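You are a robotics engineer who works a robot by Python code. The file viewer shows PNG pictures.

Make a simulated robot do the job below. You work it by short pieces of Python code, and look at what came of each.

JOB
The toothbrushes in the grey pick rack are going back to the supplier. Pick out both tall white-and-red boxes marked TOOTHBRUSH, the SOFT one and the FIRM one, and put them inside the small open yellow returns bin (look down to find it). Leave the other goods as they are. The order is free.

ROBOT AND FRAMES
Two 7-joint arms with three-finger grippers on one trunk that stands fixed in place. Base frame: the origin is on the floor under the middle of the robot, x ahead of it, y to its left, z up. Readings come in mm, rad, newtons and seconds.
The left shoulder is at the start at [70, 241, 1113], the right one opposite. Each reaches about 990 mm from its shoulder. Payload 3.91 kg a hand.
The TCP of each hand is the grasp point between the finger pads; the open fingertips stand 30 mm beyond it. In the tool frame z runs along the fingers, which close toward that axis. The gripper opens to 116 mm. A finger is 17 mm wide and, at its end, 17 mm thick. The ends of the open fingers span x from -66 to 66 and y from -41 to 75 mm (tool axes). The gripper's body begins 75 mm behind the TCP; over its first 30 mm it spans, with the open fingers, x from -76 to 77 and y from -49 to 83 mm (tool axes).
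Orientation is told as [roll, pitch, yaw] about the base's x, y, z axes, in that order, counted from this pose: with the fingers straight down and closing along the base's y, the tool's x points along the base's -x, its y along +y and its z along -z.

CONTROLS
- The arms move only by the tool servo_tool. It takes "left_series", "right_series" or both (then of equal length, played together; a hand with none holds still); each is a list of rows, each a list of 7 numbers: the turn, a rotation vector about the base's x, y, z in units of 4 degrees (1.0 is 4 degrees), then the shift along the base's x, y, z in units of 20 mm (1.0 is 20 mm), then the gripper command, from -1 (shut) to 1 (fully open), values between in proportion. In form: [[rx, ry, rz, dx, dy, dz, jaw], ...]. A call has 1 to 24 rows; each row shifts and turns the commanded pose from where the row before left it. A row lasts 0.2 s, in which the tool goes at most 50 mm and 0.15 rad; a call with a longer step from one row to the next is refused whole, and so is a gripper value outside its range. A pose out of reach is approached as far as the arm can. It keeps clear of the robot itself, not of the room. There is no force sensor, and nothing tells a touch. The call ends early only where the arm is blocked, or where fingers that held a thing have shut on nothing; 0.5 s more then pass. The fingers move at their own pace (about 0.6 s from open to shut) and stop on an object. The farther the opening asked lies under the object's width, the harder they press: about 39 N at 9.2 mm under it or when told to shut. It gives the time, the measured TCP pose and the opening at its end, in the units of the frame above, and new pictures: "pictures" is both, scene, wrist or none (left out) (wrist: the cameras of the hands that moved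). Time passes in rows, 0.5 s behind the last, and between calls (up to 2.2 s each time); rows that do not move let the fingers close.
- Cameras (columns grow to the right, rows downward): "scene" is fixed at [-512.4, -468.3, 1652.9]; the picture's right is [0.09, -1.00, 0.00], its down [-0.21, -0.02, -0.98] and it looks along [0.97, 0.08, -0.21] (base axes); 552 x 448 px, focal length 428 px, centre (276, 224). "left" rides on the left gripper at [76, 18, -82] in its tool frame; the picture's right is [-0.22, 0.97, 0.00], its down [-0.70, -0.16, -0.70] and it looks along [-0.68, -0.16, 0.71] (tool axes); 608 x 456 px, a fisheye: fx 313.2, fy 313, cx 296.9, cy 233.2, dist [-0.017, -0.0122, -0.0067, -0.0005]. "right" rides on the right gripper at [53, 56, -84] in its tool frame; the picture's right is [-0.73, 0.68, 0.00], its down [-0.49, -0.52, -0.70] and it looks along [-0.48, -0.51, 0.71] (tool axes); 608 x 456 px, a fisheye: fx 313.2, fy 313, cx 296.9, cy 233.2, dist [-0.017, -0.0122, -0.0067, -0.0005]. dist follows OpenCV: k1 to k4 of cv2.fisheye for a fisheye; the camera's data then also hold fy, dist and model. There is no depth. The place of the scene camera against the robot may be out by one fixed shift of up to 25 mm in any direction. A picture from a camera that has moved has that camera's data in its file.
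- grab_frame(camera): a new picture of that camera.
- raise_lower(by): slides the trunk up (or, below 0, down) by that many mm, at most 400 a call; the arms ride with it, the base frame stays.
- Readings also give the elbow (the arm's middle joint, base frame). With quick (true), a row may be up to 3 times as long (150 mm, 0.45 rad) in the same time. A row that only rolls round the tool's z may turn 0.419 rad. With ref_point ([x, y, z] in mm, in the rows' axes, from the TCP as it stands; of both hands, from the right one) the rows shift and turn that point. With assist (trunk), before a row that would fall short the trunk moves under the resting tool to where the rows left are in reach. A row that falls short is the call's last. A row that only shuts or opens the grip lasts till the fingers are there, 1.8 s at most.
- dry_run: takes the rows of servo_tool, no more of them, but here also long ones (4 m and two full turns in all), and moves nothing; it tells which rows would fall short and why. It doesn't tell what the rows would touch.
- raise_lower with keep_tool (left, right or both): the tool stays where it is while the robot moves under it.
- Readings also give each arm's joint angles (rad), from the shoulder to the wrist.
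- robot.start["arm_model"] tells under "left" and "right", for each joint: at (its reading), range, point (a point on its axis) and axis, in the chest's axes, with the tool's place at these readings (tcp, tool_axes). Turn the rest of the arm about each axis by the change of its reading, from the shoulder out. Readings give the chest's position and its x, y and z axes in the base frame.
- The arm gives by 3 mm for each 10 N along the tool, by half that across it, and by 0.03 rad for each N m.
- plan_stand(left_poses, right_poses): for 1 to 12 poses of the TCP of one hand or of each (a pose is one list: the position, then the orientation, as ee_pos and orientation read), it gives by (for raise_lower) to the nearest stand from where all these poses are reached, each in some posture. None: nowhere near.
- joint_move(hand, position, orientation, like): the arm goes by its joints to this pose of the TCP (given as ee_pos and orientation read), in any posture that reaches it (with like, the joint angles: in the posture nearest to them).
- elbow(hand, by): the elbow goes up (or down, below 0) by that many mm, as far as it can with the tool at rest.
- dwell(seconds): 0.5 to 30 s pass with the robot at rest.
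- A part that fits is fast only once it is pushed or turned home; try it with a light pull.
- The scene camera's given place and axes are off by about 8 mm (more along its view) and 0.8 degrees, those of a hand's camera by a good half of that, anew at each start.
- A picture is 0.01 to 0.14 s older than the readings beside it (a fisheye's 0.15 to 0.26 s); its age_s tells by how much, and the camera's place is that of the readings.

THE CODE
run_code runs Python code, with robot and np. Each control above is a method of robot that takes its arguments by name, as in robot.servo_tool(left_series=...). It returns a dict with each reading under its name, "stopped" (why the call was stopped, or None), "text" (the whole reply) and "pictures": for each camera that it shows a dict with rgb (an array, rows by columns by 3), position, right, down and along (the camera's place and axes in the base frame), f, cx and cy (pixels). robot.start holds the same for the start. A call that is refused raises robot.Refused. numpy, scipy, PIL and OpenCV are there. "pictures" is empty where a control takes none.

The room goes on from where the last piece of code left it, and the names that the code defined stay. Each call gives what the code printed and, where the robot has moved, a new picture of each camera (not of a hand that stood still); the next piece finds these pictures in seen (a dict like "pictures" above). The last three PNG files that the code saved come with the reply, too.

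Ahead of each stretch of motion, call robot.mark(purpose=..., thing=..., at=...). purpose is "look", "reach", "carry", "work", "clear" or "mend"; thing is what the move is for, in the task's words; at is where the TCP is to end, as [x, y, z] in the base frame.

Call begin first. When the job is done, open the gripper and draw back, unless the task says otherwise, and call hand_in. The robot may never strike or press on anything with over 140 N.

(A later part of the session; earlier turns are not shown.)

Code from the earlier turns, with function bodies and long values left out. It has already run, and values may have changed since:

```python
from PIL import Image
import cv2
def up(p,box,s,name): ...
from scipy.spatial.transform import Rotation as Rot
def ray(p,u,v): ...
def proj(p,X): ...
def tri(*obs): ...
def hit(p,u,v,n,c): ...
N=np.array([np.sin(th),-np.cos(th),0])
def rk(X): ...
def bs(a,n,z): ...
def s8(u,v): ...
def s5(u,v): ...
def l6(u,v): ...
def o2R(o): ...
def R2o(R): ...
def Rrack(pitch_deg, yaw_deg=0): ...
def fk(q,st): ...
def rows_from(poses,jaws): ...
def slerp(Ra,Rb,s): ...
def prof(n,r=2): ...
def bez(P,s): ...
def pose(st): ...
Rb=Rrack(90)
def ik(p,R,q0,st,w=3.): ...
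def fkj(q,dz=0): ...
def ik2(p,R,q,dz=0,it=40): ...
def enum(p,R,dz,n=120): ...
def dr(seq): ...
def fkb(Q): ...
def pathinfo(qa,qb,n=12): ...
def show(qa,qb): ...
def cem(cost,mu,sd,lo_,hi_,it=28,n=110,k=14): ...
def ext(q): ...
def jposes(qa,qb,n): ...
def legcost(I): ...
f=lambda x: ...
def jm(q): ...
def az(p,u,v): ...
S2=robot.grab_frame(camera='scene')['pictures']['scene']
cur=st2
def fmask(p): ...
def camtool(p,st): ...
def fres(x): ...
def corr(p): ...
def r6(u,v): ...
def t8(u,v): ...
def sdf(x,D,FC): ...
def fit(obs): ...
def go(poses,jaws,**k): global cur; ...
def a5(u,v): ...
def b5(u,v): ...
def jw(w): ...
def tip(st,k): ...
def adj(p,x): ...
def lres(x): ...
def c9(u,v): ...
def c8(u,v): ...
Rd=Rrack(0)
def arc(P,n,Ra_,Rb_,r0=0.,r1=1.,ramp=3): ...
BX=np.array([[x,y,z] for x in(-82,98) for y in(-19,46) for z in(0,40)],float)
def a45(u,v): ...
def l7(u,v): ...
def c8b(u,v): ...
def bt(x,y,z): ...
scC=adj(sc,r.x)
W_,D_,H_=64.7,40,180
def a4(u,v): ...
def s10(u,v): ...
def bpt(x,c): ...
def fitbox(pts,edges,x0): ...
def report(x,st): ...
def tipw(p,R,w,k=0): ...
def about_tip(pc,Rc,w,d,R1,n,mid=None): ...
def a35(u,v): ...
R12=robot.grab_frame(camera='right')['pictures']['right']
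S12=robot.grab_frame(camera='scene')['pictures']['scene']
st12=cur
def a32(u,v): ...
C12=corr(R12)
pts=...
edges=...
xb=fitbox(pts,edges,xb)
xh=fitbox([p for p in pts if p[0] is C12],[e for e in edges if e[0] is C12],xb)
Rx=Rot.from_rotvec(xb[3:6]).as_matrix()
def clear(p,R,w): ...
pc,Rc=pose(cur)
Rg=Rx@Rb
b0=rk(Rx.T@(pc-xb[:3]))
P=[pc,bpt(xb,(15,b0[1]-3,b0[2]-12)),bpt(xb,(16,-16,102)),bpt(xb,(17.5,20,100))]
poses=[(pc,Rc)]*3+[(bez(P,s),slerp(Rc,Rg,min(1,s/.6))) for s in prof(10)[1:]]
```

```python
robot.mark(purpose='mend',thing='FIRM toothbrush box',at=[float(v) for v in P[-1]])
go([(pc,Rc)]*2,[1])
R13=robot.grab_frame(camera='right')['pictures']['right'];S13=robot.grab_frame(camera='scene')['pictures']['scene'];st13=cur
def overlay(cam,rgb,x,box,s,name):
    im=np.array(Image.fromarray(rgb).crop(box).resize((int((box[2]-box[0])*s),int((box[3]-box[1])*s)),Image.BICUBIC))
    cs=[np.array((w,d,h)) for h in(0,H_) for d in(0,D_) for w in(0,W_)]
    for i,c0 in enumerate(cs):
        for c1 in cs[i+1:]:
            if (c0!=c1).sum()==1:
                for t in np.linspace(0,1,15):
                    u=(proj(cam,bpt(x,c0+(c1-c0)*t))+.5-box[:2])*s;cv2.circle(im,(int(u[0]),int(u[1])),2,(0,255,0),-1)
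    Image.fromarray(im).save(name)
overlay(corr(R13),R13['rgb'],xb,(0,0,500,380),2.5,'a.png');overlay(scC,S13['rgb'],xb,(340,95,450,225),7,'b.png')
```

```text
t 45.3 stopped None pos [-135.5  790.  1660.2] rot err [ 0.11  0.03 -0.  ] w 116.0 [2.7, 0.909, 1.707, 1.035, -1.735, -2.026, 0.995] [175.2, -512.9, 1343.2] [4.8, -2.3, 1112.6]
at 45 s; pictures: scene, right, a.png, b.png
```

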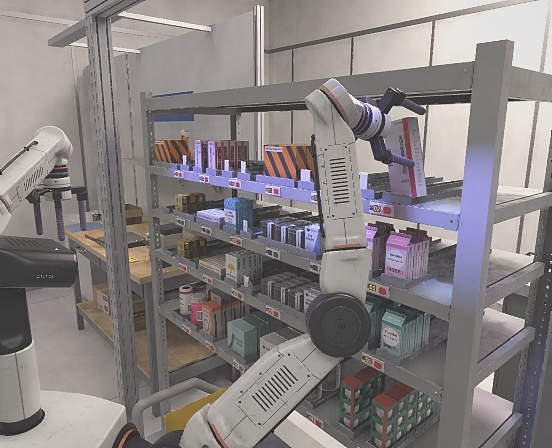

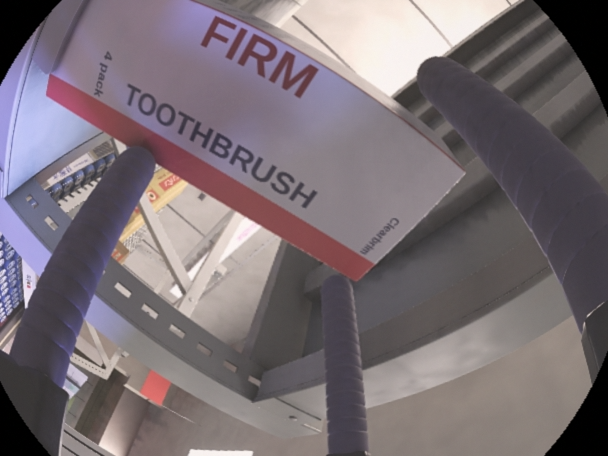

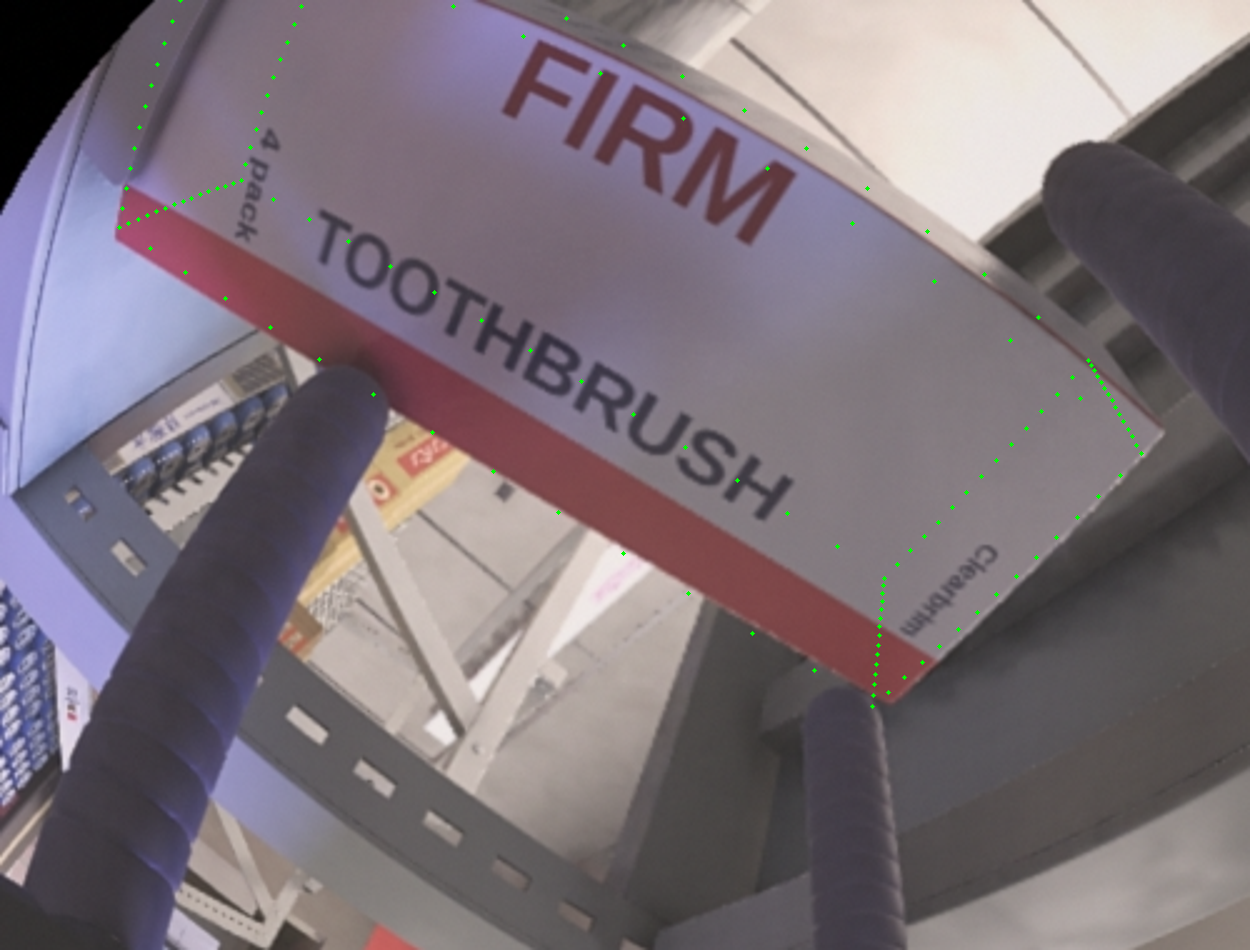

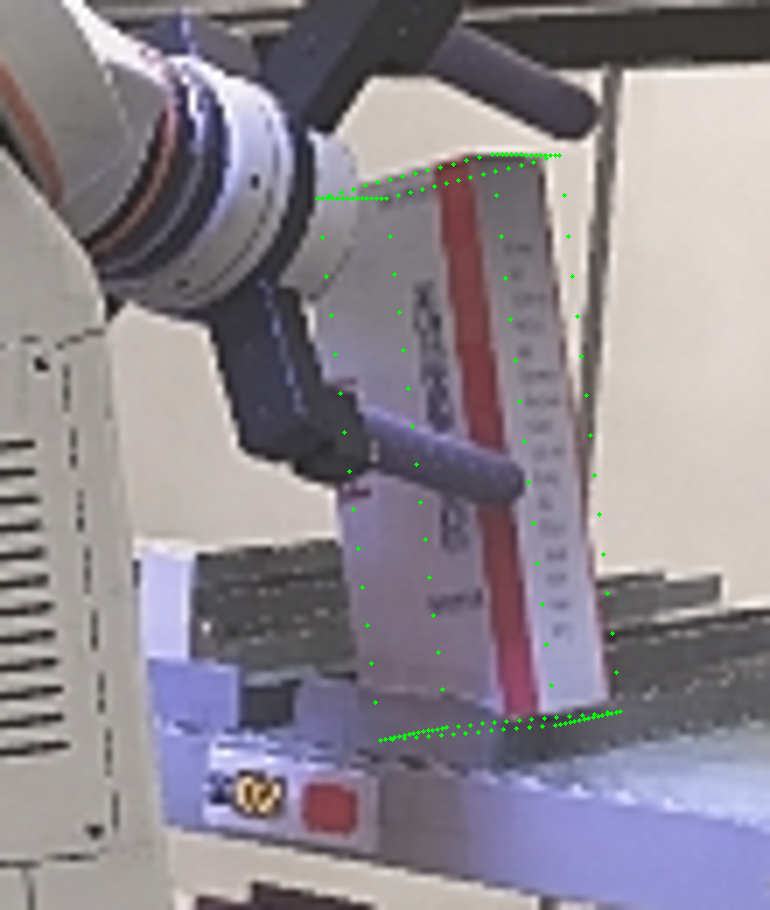

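```python
def a25(u,v): return (u/2.5-.5,v/2.5-.5)
def s7(u,v): return (340+u/7-.5,95+v/7-.5)
C13=corr(R13)
pts=[(C13,(0,0,0),a25(114,237),1),(C13,(0,0,H_),a25(892,704),1),(C13,(W_,0,H_),a25(1165,431),1)]+[(scC,c,s7(*uv),.7) for c,uv in [((0,0,0),(540,713)),((0,D_,0),(612,702)),((0,0,H_),(473,156)),((0,D_,H_),(543,156))]]
edges=[(C13,(W_,0,0),(W_,0,H_),a25(*uv),1) for uv in[(480,0),(800,160)]]+[(scC,(W_,0,0),(W_,0,H_),s7(362,680),.7)]
xb=fitbox(pts,edges,xb);report(xb,st13)
Rx=Rot.from_rotvec(xb[3:6]).as_matrix()
pc,Rc=pose(cur);Rg=Rx@Rb;b0=rk(Rx.T@(pc-xb[:3]));print(b0)
P=[pc,bpt(xb,(12,b0[1]-10,b0[2]-10)),bpt(xb,(16,-16,102)),bpt(xb,(17.5,20,100))]
poses=[(bez(P,s),slerp(Rc,Rg,min(1,s/.6))) for s in prof(10)]
for p,R in poses: print(rk(p).round(),clear(p,R,116))
print(robot.dry_run(right_series=rows_from(poses,[1]*10))['text'])
```

```text
res [-0.7 -1.6  1.2  0.1 -0.2  0.1  0.9  0.9  0.5  0.7  0.  -0.3  0.2 -0.2 -1.3  0.1 -0.6]
(0, 0, 0) [-186.5  808.5 1523.5]
(64.7, 0, 0) [-123.4  808.8 1508.9]
(0, 40, 0) [-186.6  848.5 1523.9]
(64.7, 40, 0) [-123.6  848.8 1509.3]
(0, 0, 180) [-145.8  807.1 1698.9]
(64.7, 0, 180) [ -82.8  807.5 1684.3]
(0, 40, 180) [-145.9  847.1 1699.2]
(64.7, 40, 180) [ -82.9  847.5 1684.6]
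com [-134.7  828.  1604.1]
w,d,h axes [ 0.974  0.005 -0.226] [-0.003  1.     0.008] [ 0.226 -0.007  0.974]
single [array([ 84.7,   3.2, 154.9]), array([ 83.5, -17.7, 159.9]), array([ 82.3, -37.1, 164.5])] [ -69.   811.  1655.4]
lower [array([  0.2, -10.3,  77.8]), array([ -1. , -31.1,  82.7]), array([ -2.1, -50.6,  87.4])] [-168.6  797.6 1599.2]
upper [array([-25.2,  17.1, 186.7]), array([-26.4,  -3.7, 191.7]), array([-27.5, -23.2, 196.3])] [-168.8  824.1 1711.3]
[ 18.696 -17.515 144.77 ]
[-135.  790. 1660.] [11.2  1.8 17.5]
[-136.  789. 1659.] [10.8  1.9 17.7]
[-138.  787. 1656.] [ 9.8  2.4 17.5]
[-141.  787. 1651.] [ 8.8  3.4 16.2]
[-143.  788. 1644.] [ 8.4  4.7 14.3]
[-145.  792. 1636.] [ 8.4  7.4 11.8]
[-146.  798. 1629.] [8.8 9.3 9.3]
[-147.  806. 1623.] [9.5 8.6 8.6]
[-147.  816. 1619.] [10.2  7.8  7.8]
[-147.  824. 1617.] [10.6  7.4  7.4]
[-147.  828. 1617.] [10.8  7.2  7.2]
every row is in reach
at 45 s; pictures: scene
```

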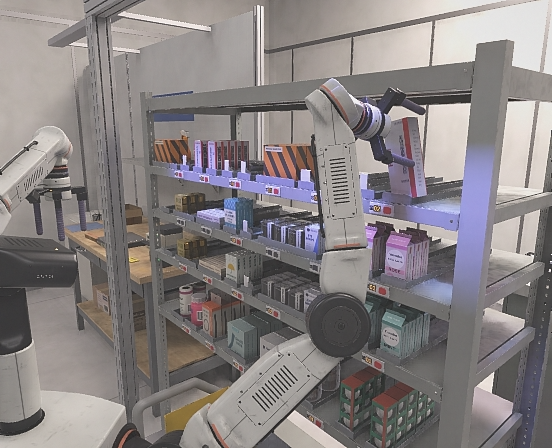

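```python
P=[pc,bpt(xb,(10,b0[1]-14,b0[2]-8)),bpt(xb,(16,-18,100)),bpt(xb,(18.3,12,98))]
poses=[(bez(P,s),slerp(Rc,Rg,min(1,s/.65))) for s in prof(10)]
print(np.min([clear(p,R,116) for p,R in poses[2:]],0))
poses+=[poses[-1]]*3
robot.mark(purpose='mend',thing='FIRM toothbrush box',at=[float(v) for v in P[-1]])
go(poses,[1]*11+[jw(78)]*2)
R14=robot.grab_frame(camera='right')['pictures']['right'];S14=robot.grab_frame(camera='scene')['pictures']['scene'];st14=cur
overlay(scC,S14['rgb'],xb,(340,95,450,225),7,'b.png')
```

```text
[7.6 3.8 6.4]
t 48.8 stopped None pos [-149.1  821.3 1613.5] rot err [-0.18  0.08  0.28] w 86.2 [2.615, 1.192, 1.677, 1.401, -1.957, -1.705, 0.742] [151.3, -577.4, 1259.4] [3.5, -1.1, 1113.7]
at 49 s; pictures: scene, right, b.png
```

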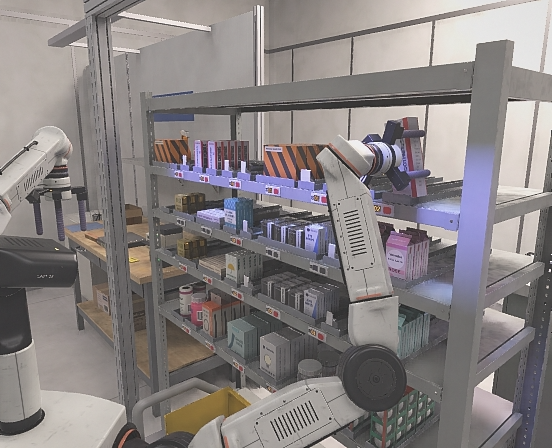

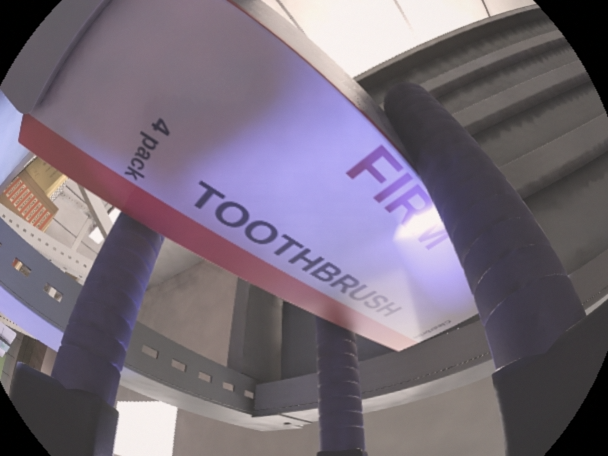

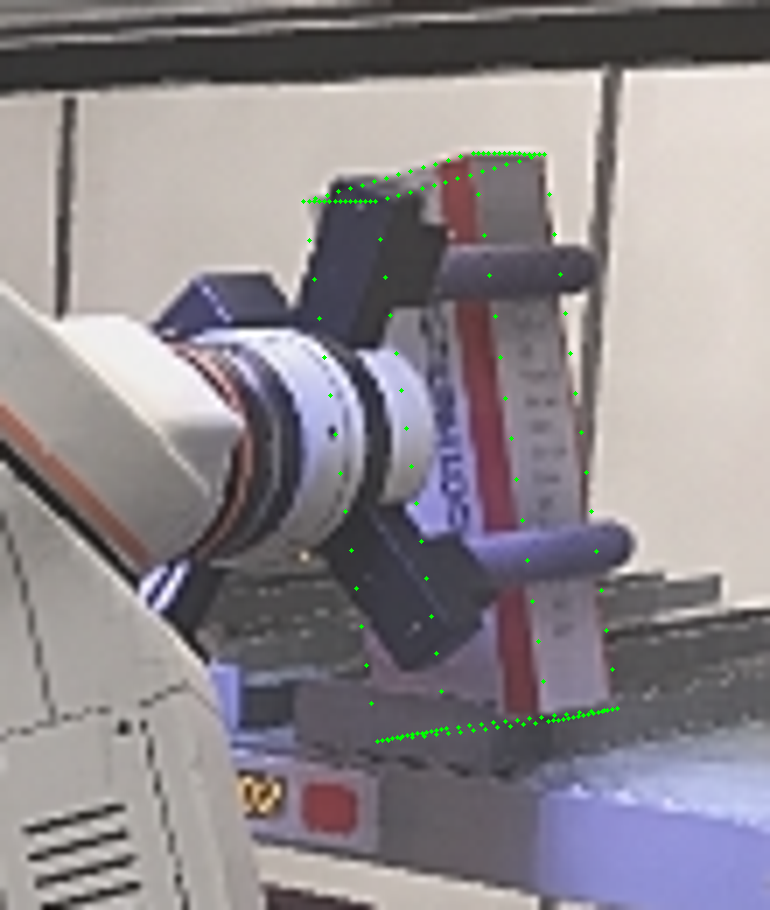

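```python
pc,Rc=pose(cur);com=bpt(xb,(W_/2,D_/2,H_/2));cT=Rc.T@(com-pc);print(cT)
poses=[]
for s in prof(6):
    R=slerp(Rc,Rb,max(0,(s-.15)/.85));poses.append((com+bs(0,1,34)*s-R@cT,R))
robot.mark(purpose='carry',thing='FIRM toothbrush box',at=[float(v) for v in bs(284,553,781)])
go(poses,[jw(78)]*6)
R15=robot.grab_frame(camera='right')['pictures']['right'];S15=robot.grab_frame(camera='scene')['pictures']['scene'];st15=cur
p14,Rr14=pose(st14)
def heldx(st):
    p,R=pose(st);T=R@Rr14.T;return np.r_[p+T@(xb[:3]-p14),Rot.from_matrix(T@Rx).as_rotvec()]
overlay(scC,S15['rgb'],heldx(cur),(340,85,450,225),7,'b.png');overlay(corr(R15),R15['rgb'],heldx(cur),(0,0,500,380),2.5,'a.png');report(heldx(cur),cur)
```

```text
[ 6.012 16.209  6.581]
t 50.5 stopped None pos [-152.   818.9 1644.5] rot err [ 0.25 -0.3  -0.26] w 86.2 [2.639, 1.1, 1.689, 1.267, -1.953, -1.712, 0.913] [158.4, -557.2, 1287.7] [3.0, -1.5, 1113.7]
(0, 0, 0) [-168.6  804.5 1548.8]
(64.7, 0, 0) [-103.9  805.  1548.3]
(0, 40, 0) [-168.9  844.5 1548.4]
(64.7, 40, 0) [-104.2  845.  1548. ]
(0, 0, 180) [-167.4  806.  1728.8]
(64.7, 0, 180) [-102.7  806.6 1728.3]
(0, 40, 180) [-167.7  846.  1728.4]
(64.7, 40, 180) [-103.   846.6 1728. ]
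com [-135.8  825.5 1638.4]
w,d,h axes [ 1.     0.009 -0.007] [-0.009  1.    -0.008] [0.007 0.008 1.   ]
single [array([67.8, 34.8, 96.1]), array([67.7, 13.3, 96. ]), array([67.6, -6.7, 96. ])] [-100.5  840.6 1644.1]
lower [array([-9.5, 35.2, 51.3]), array([-9.6, 13.7, 51.2]), array([-9.7, -6.3, 51.2])] [-178.1  840.1 1599.9]
upper [array([ -9.7,  34.9, 140.7]), array([ -9.8,  13.4, 140.6]), array([ -9.8,  -6.6, 140.5])] [-177.6  840.5 1689.2]
at 50 s; pictures: scene, right, b.png, a.png
```

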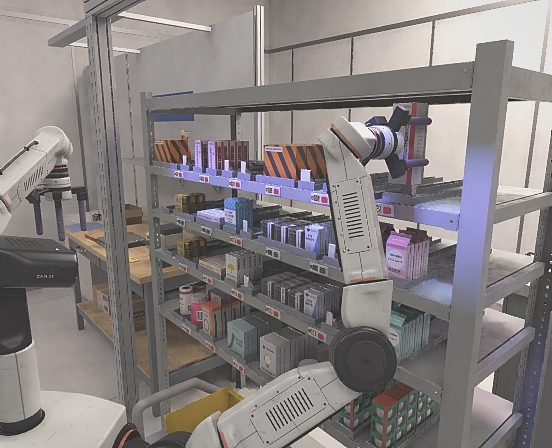

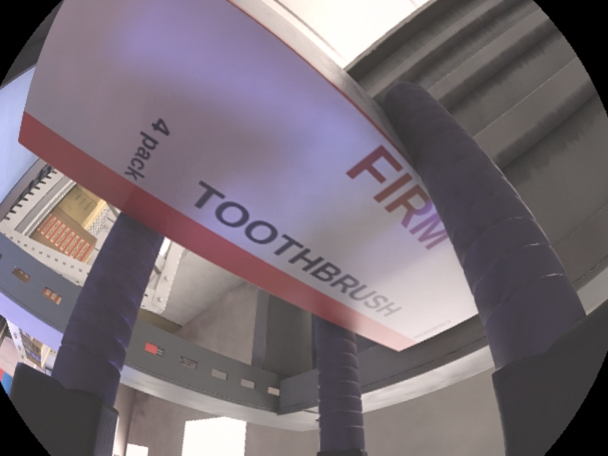

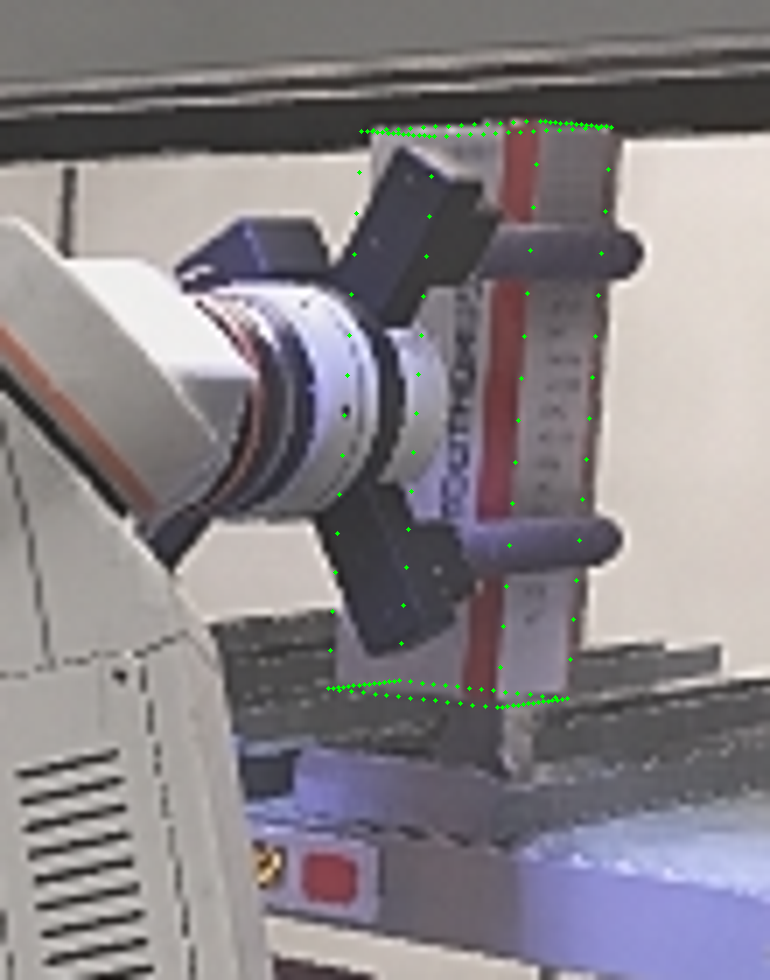

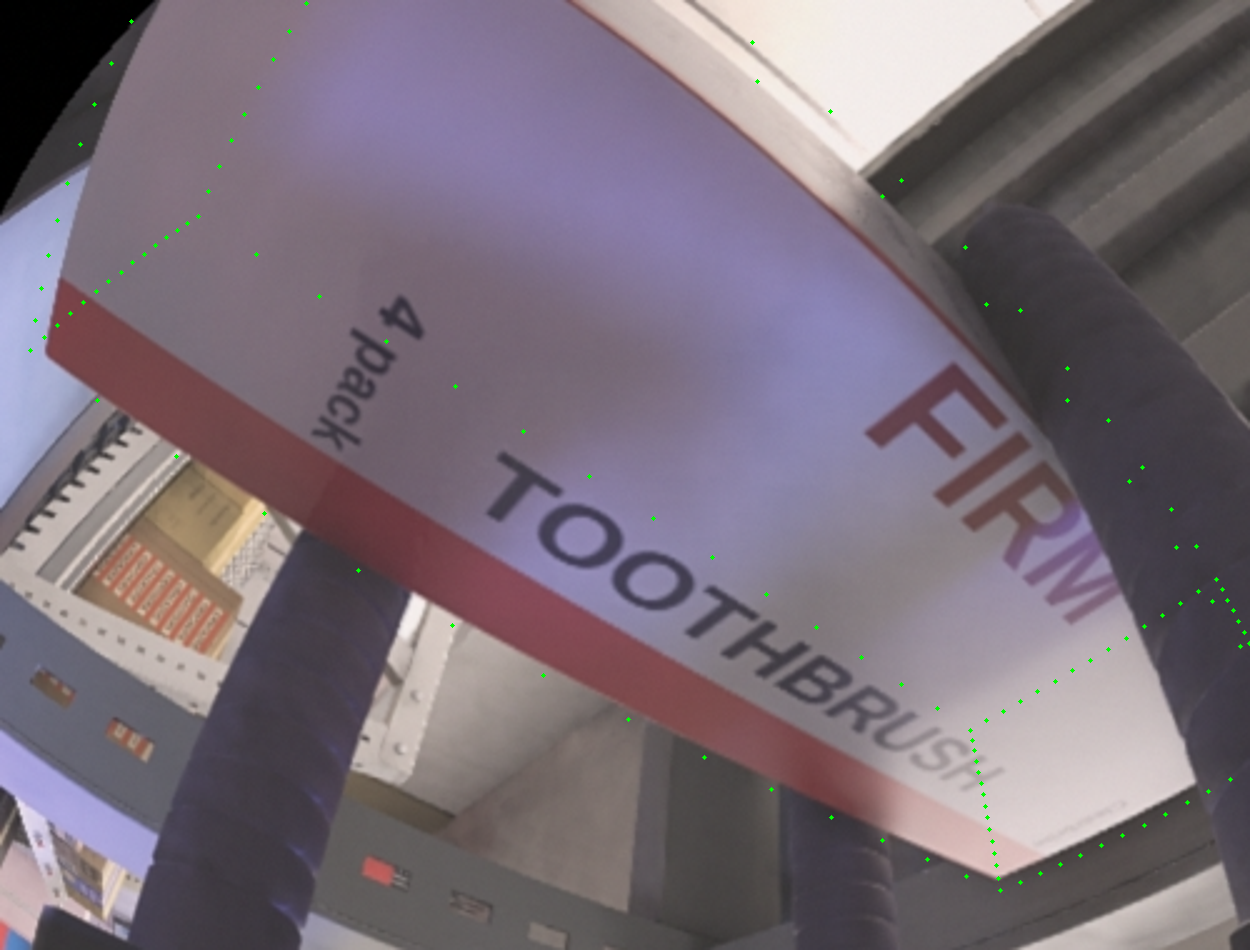

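```python
pc,Rc=pose(cur)
go([(pc+bs(6*s*s,-100*s,-1*s),Rc) for s in prof(6)],[jw(78)]*6);
```

```text
t 52.1 stopped None pos [-143.7  721.1 1642. ] rot err [-0.26 -0.03  0.06] w 86.2 [2.704, 1.133, 1.731, 1.515, -1.785, -2.037, 1.126] [144.1, -563.5, 1282.9] [3.3, -1.4, 1113.6]
at 52 s; pictures: scene, right
```

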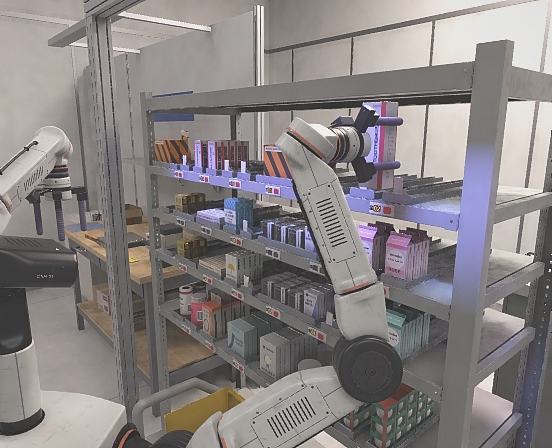

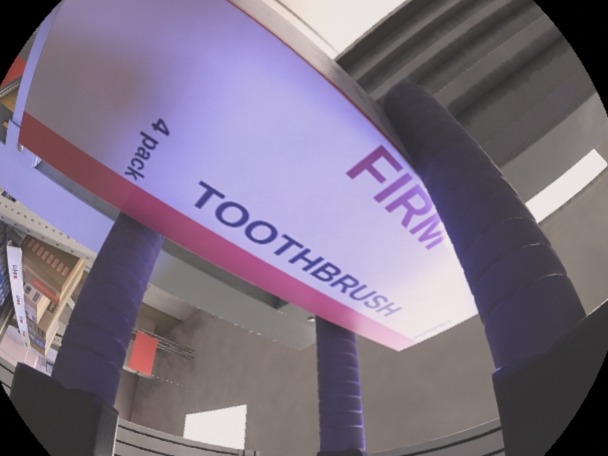

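```python
pc,Rc=pose(cur)
poses=arc([pc,bs(-10,610,1520),bs(265,555,1200),bs(283,551,895)],23,Rc,Rd,.03,.92)
print('nmax',[int(((p+BX@R.T)@N).max()) for p,R in poses])
go(poses,[jw(78)]*23)
L9=robot.grab_frame(camera='left')['pictures']['left'];up(L9,(40,0,240,160),5,'b.png')
R16=robot.grab_frame(camera='right')['pictures']['right'];C16=corr(R16);p_,R_=pose(cur)
for zf in (-13,-11,-9): print(zf,[(R_.T@(hit(C16,*uv,R_[:,2],R_[:,2]@p_+zf)-p_)).round(1) for uv in [a25(45,353),a25(1000,879),a25(800,185)]])
```

```text
len 902.0 max step 45.7 0.107
nmax [761, 756, 746, 735, 723, 713, 706, 699, 694, 689, 685, 680, 676, 671, 665, 660, 654, 648, 643, 638, 634, 633, 633, 633]
t 57.9 stopped None pos [281.4 552.5 898.2] rot err [-0.06 -0.11 -0.09] w 85.7 [1.873, 0.806, 1.225, 1.817, -0.892, -1.684, 2.26] [341.8, -488.0, 1185.4] [3.7, -0.2, 1112.8]
-13 [array([ 93. , -16.2, -13. ]), array([-81.2, -14.1, -13. ]), array([ 35.5,  44.6, -13. ])]
-11 [array([ 94.5, -18.5, -11. ]), array([-85.6, -16.4, -11. ]), array([ 35.1,  44.3, -11. ])]
-9 [array([ 96. , -20.9,  -9. ]), array([-90.1, -18.7,  -9. ]), array([34.6, 43.9, -9. ])]
at 58 s; pictures: scene, right, b.png
```

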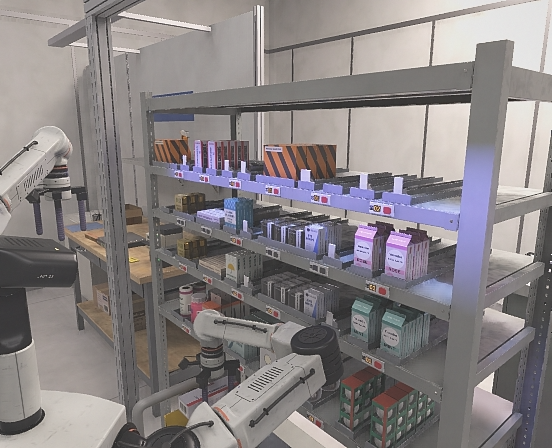

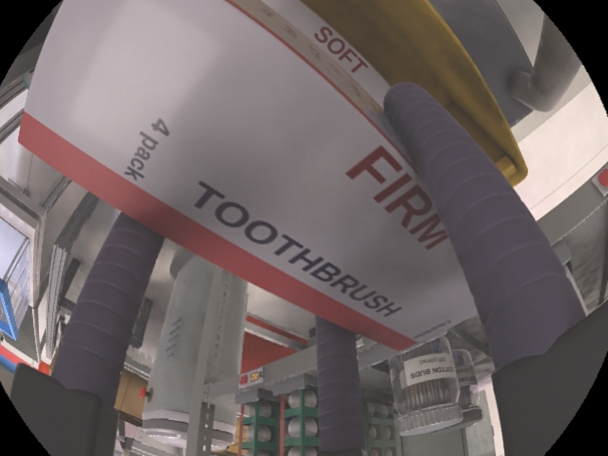

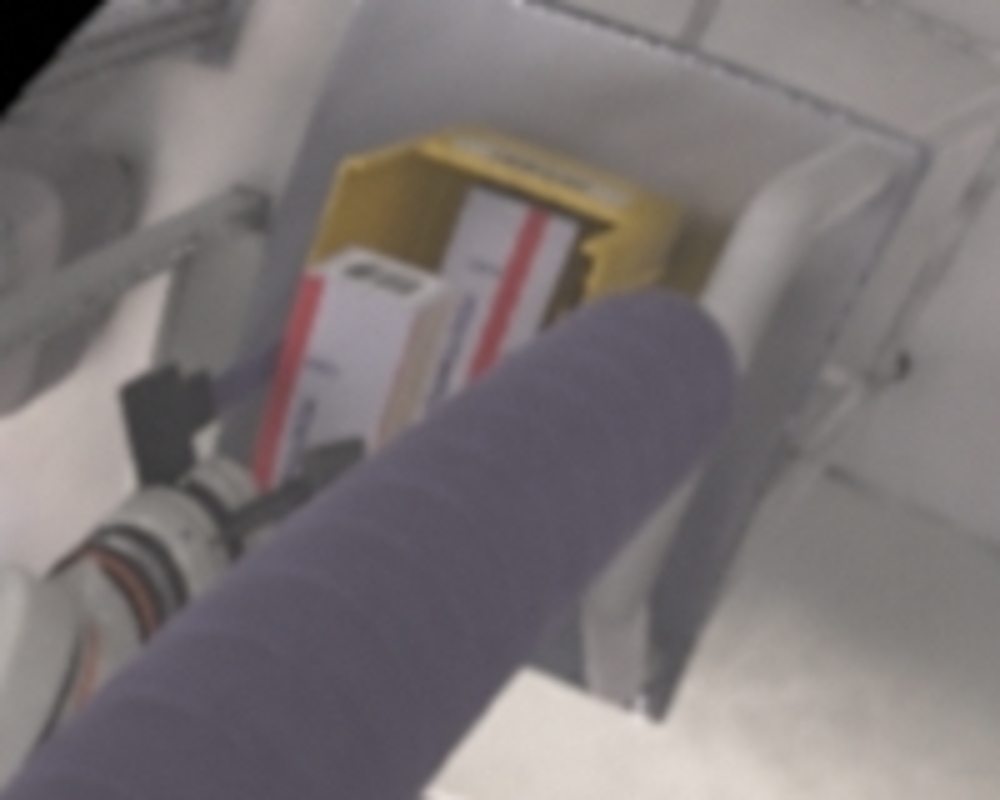

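```python
pc,Rc=pose(cur);pt=bs(285,550,781.5)
robot.mark(purpose='carry',thing='FIRM toothbrush box',at=[float(v) for v in pt])
ss=[0,.1,.3,.54,.75,.89,.965,1]
go([(bez([pc,bs(285,550,840),pt],s),slerp(Rc,Rd,s)) for s in ss],[jw(78)]*7)
L10=robot.grab_frame(camera='left')['pictures']['left'];up(L10,(40,0,240,160),5,'b.png')
```

```text
t 59.6 stopped None pos [286.6 549.8 783.8] rot err [-0.29  0.17 -0.09] w 85.7 [1.681, 0.773, 1.185, 1.78, -1.136, -1.482, 2.208] [355.3, -476.0, 1131.2] [3.8, -0.3, 1112.9]
at 60 s; pictures: scene, right, b.png
```

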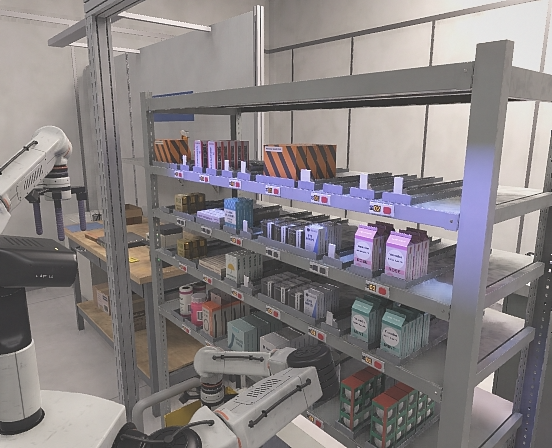

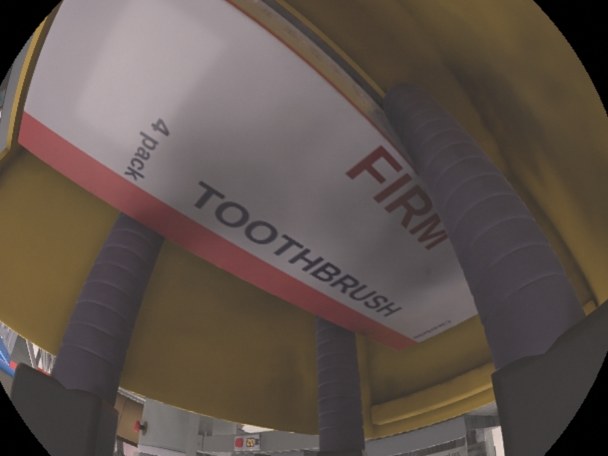

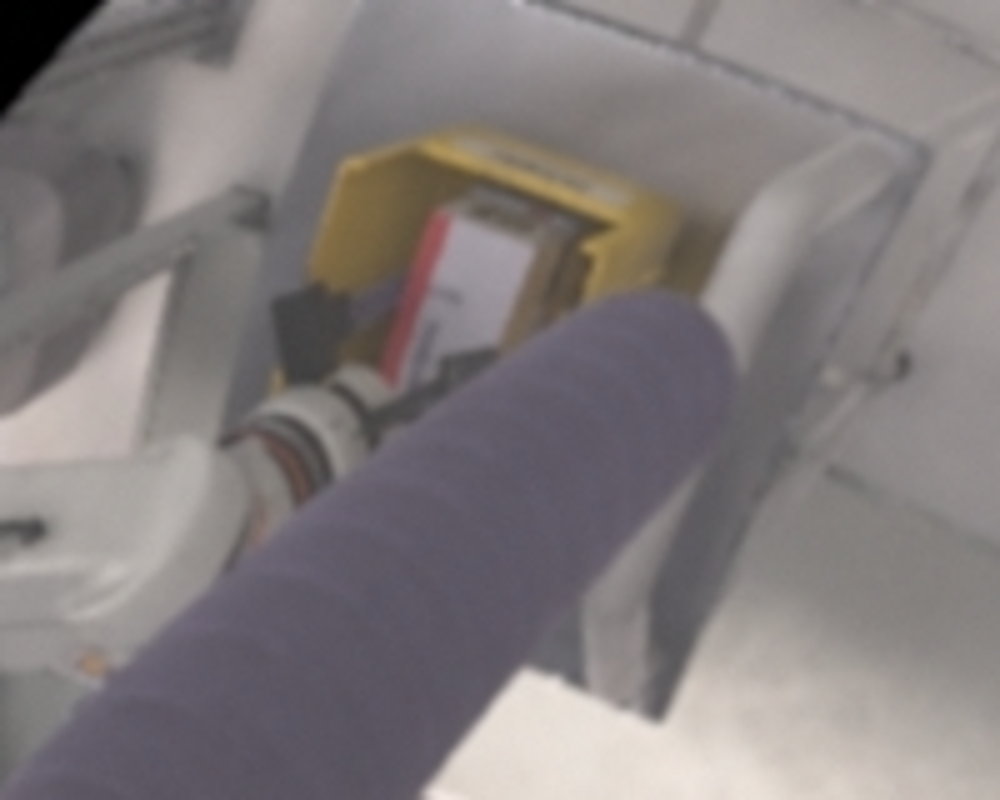

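```python
pc,Rc=pose(cur)
robot.mark(purpose='clear',thing='FIRM toothbrush box',at=[float(v) for v in pc+bs(0,0,170)])
offs2=[(0,0,0),(0,0,-2),(0,0,-2),(1,0,6),(1.5,0,28),(1.5,0,66),(1,0,108),(0,0,146),(0,0,170)]
go([(pc+bs(*o),Rc) for o in offs2],[jw(78)]+[jw(105)]*5+[1,1])
L11=robot.grab_frame(camera='left')['pictures']['left'];up(L11,(40,0,240,160),5,'b.png')
R17=robot.grab_frame(camera='right')['pictures']['right'];up(R17,(60,0,540,300),2.5,'a.png')
S17=robot.grab_frame(camera='scene')['pictures']['scene']
Image.fromarray(np.hstack([S2['rgb'][60:,130:],S17['rgb'][60:,130:]])).resize((1688,776),Image.BICUBIC).save('c.png')
```

```text
t 61.9 stopped None pos [286.7 549.1 953. ] rot err [ 0.4  -0.11 -0.06] w 115.7 [1.962, 0.794, 1.243, 1.799, -0.771, -1.766, 2.283] [332.8, -486.3, 1209.6] [4.2, -0.2, 1112.8]
at 62 s; pictures: scene, right, b.png, a.png, c.png
```

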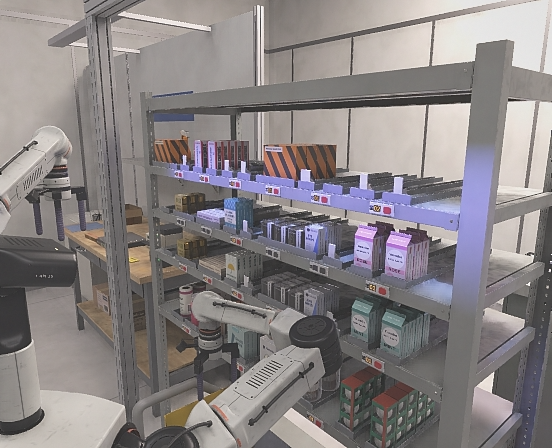

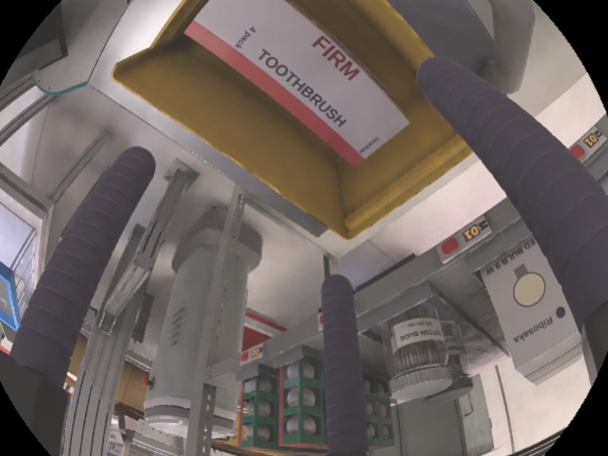

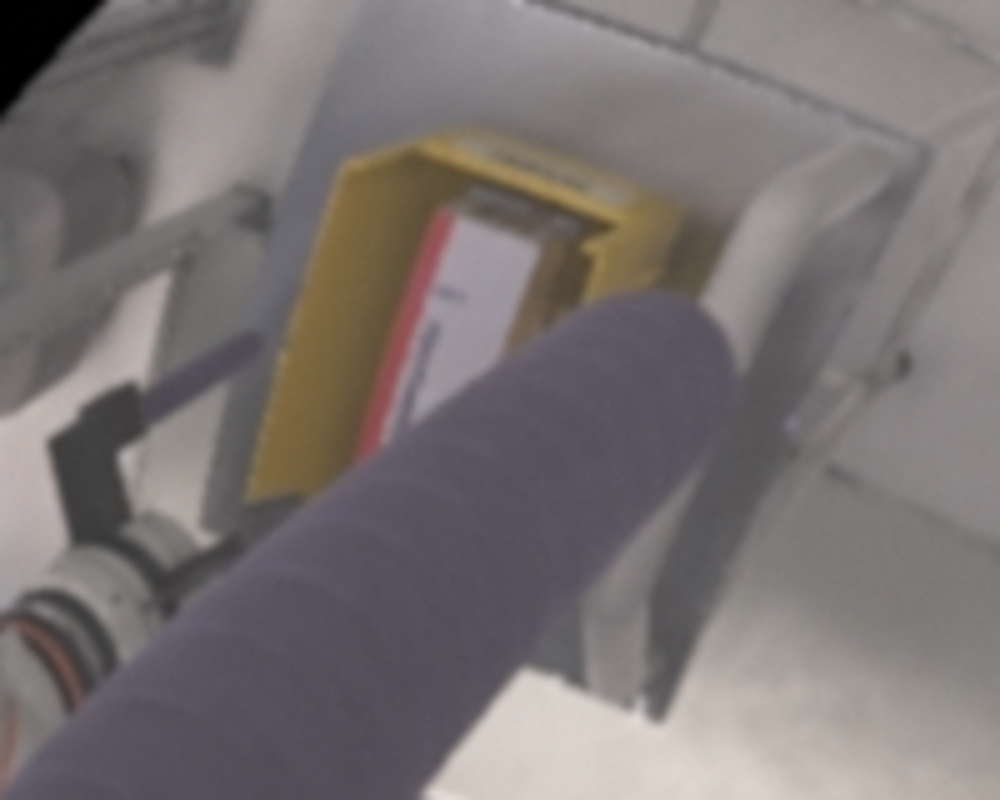

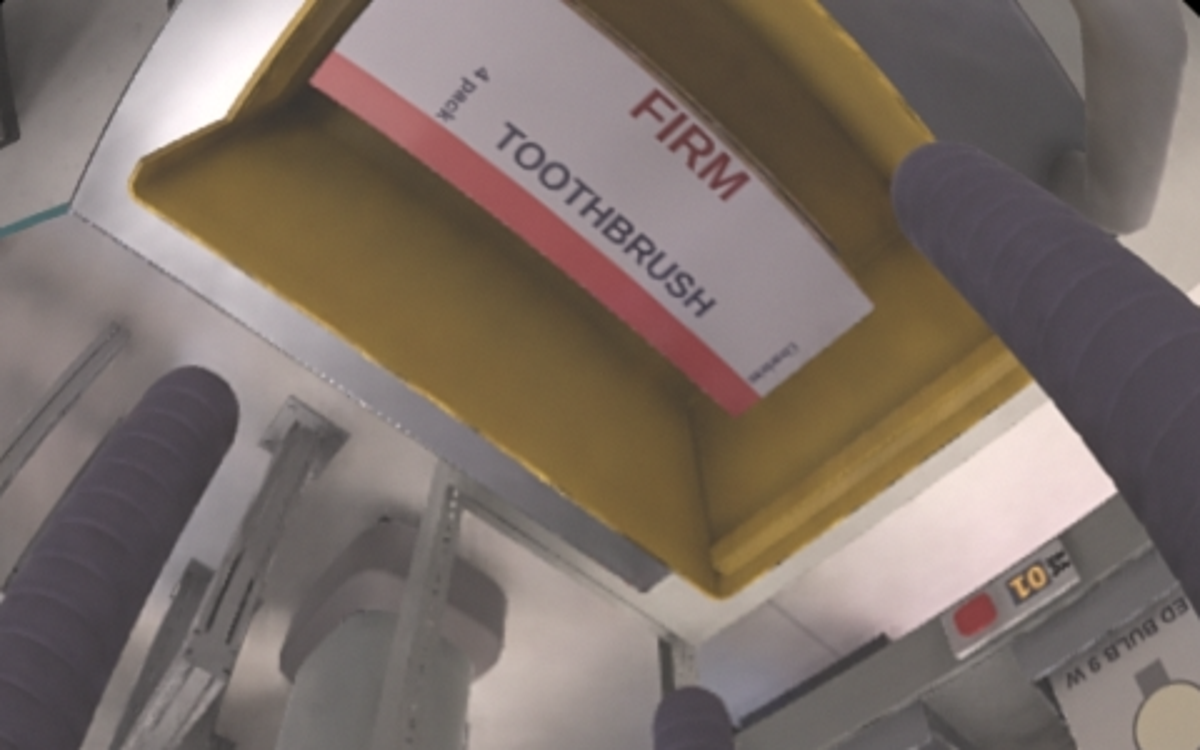

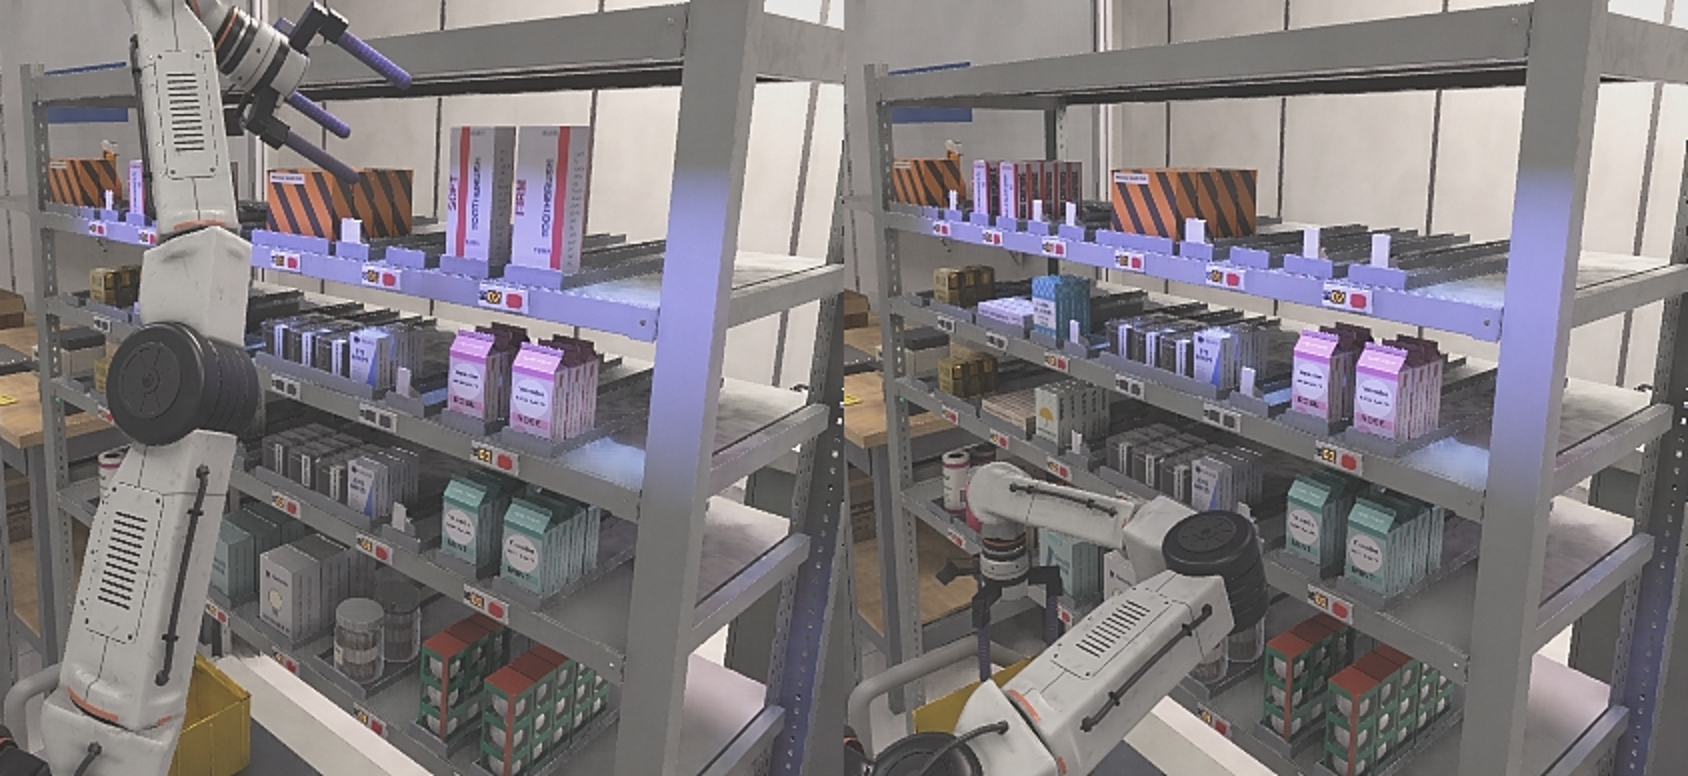

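Request:
hand_in()

```text
Handed in.
```

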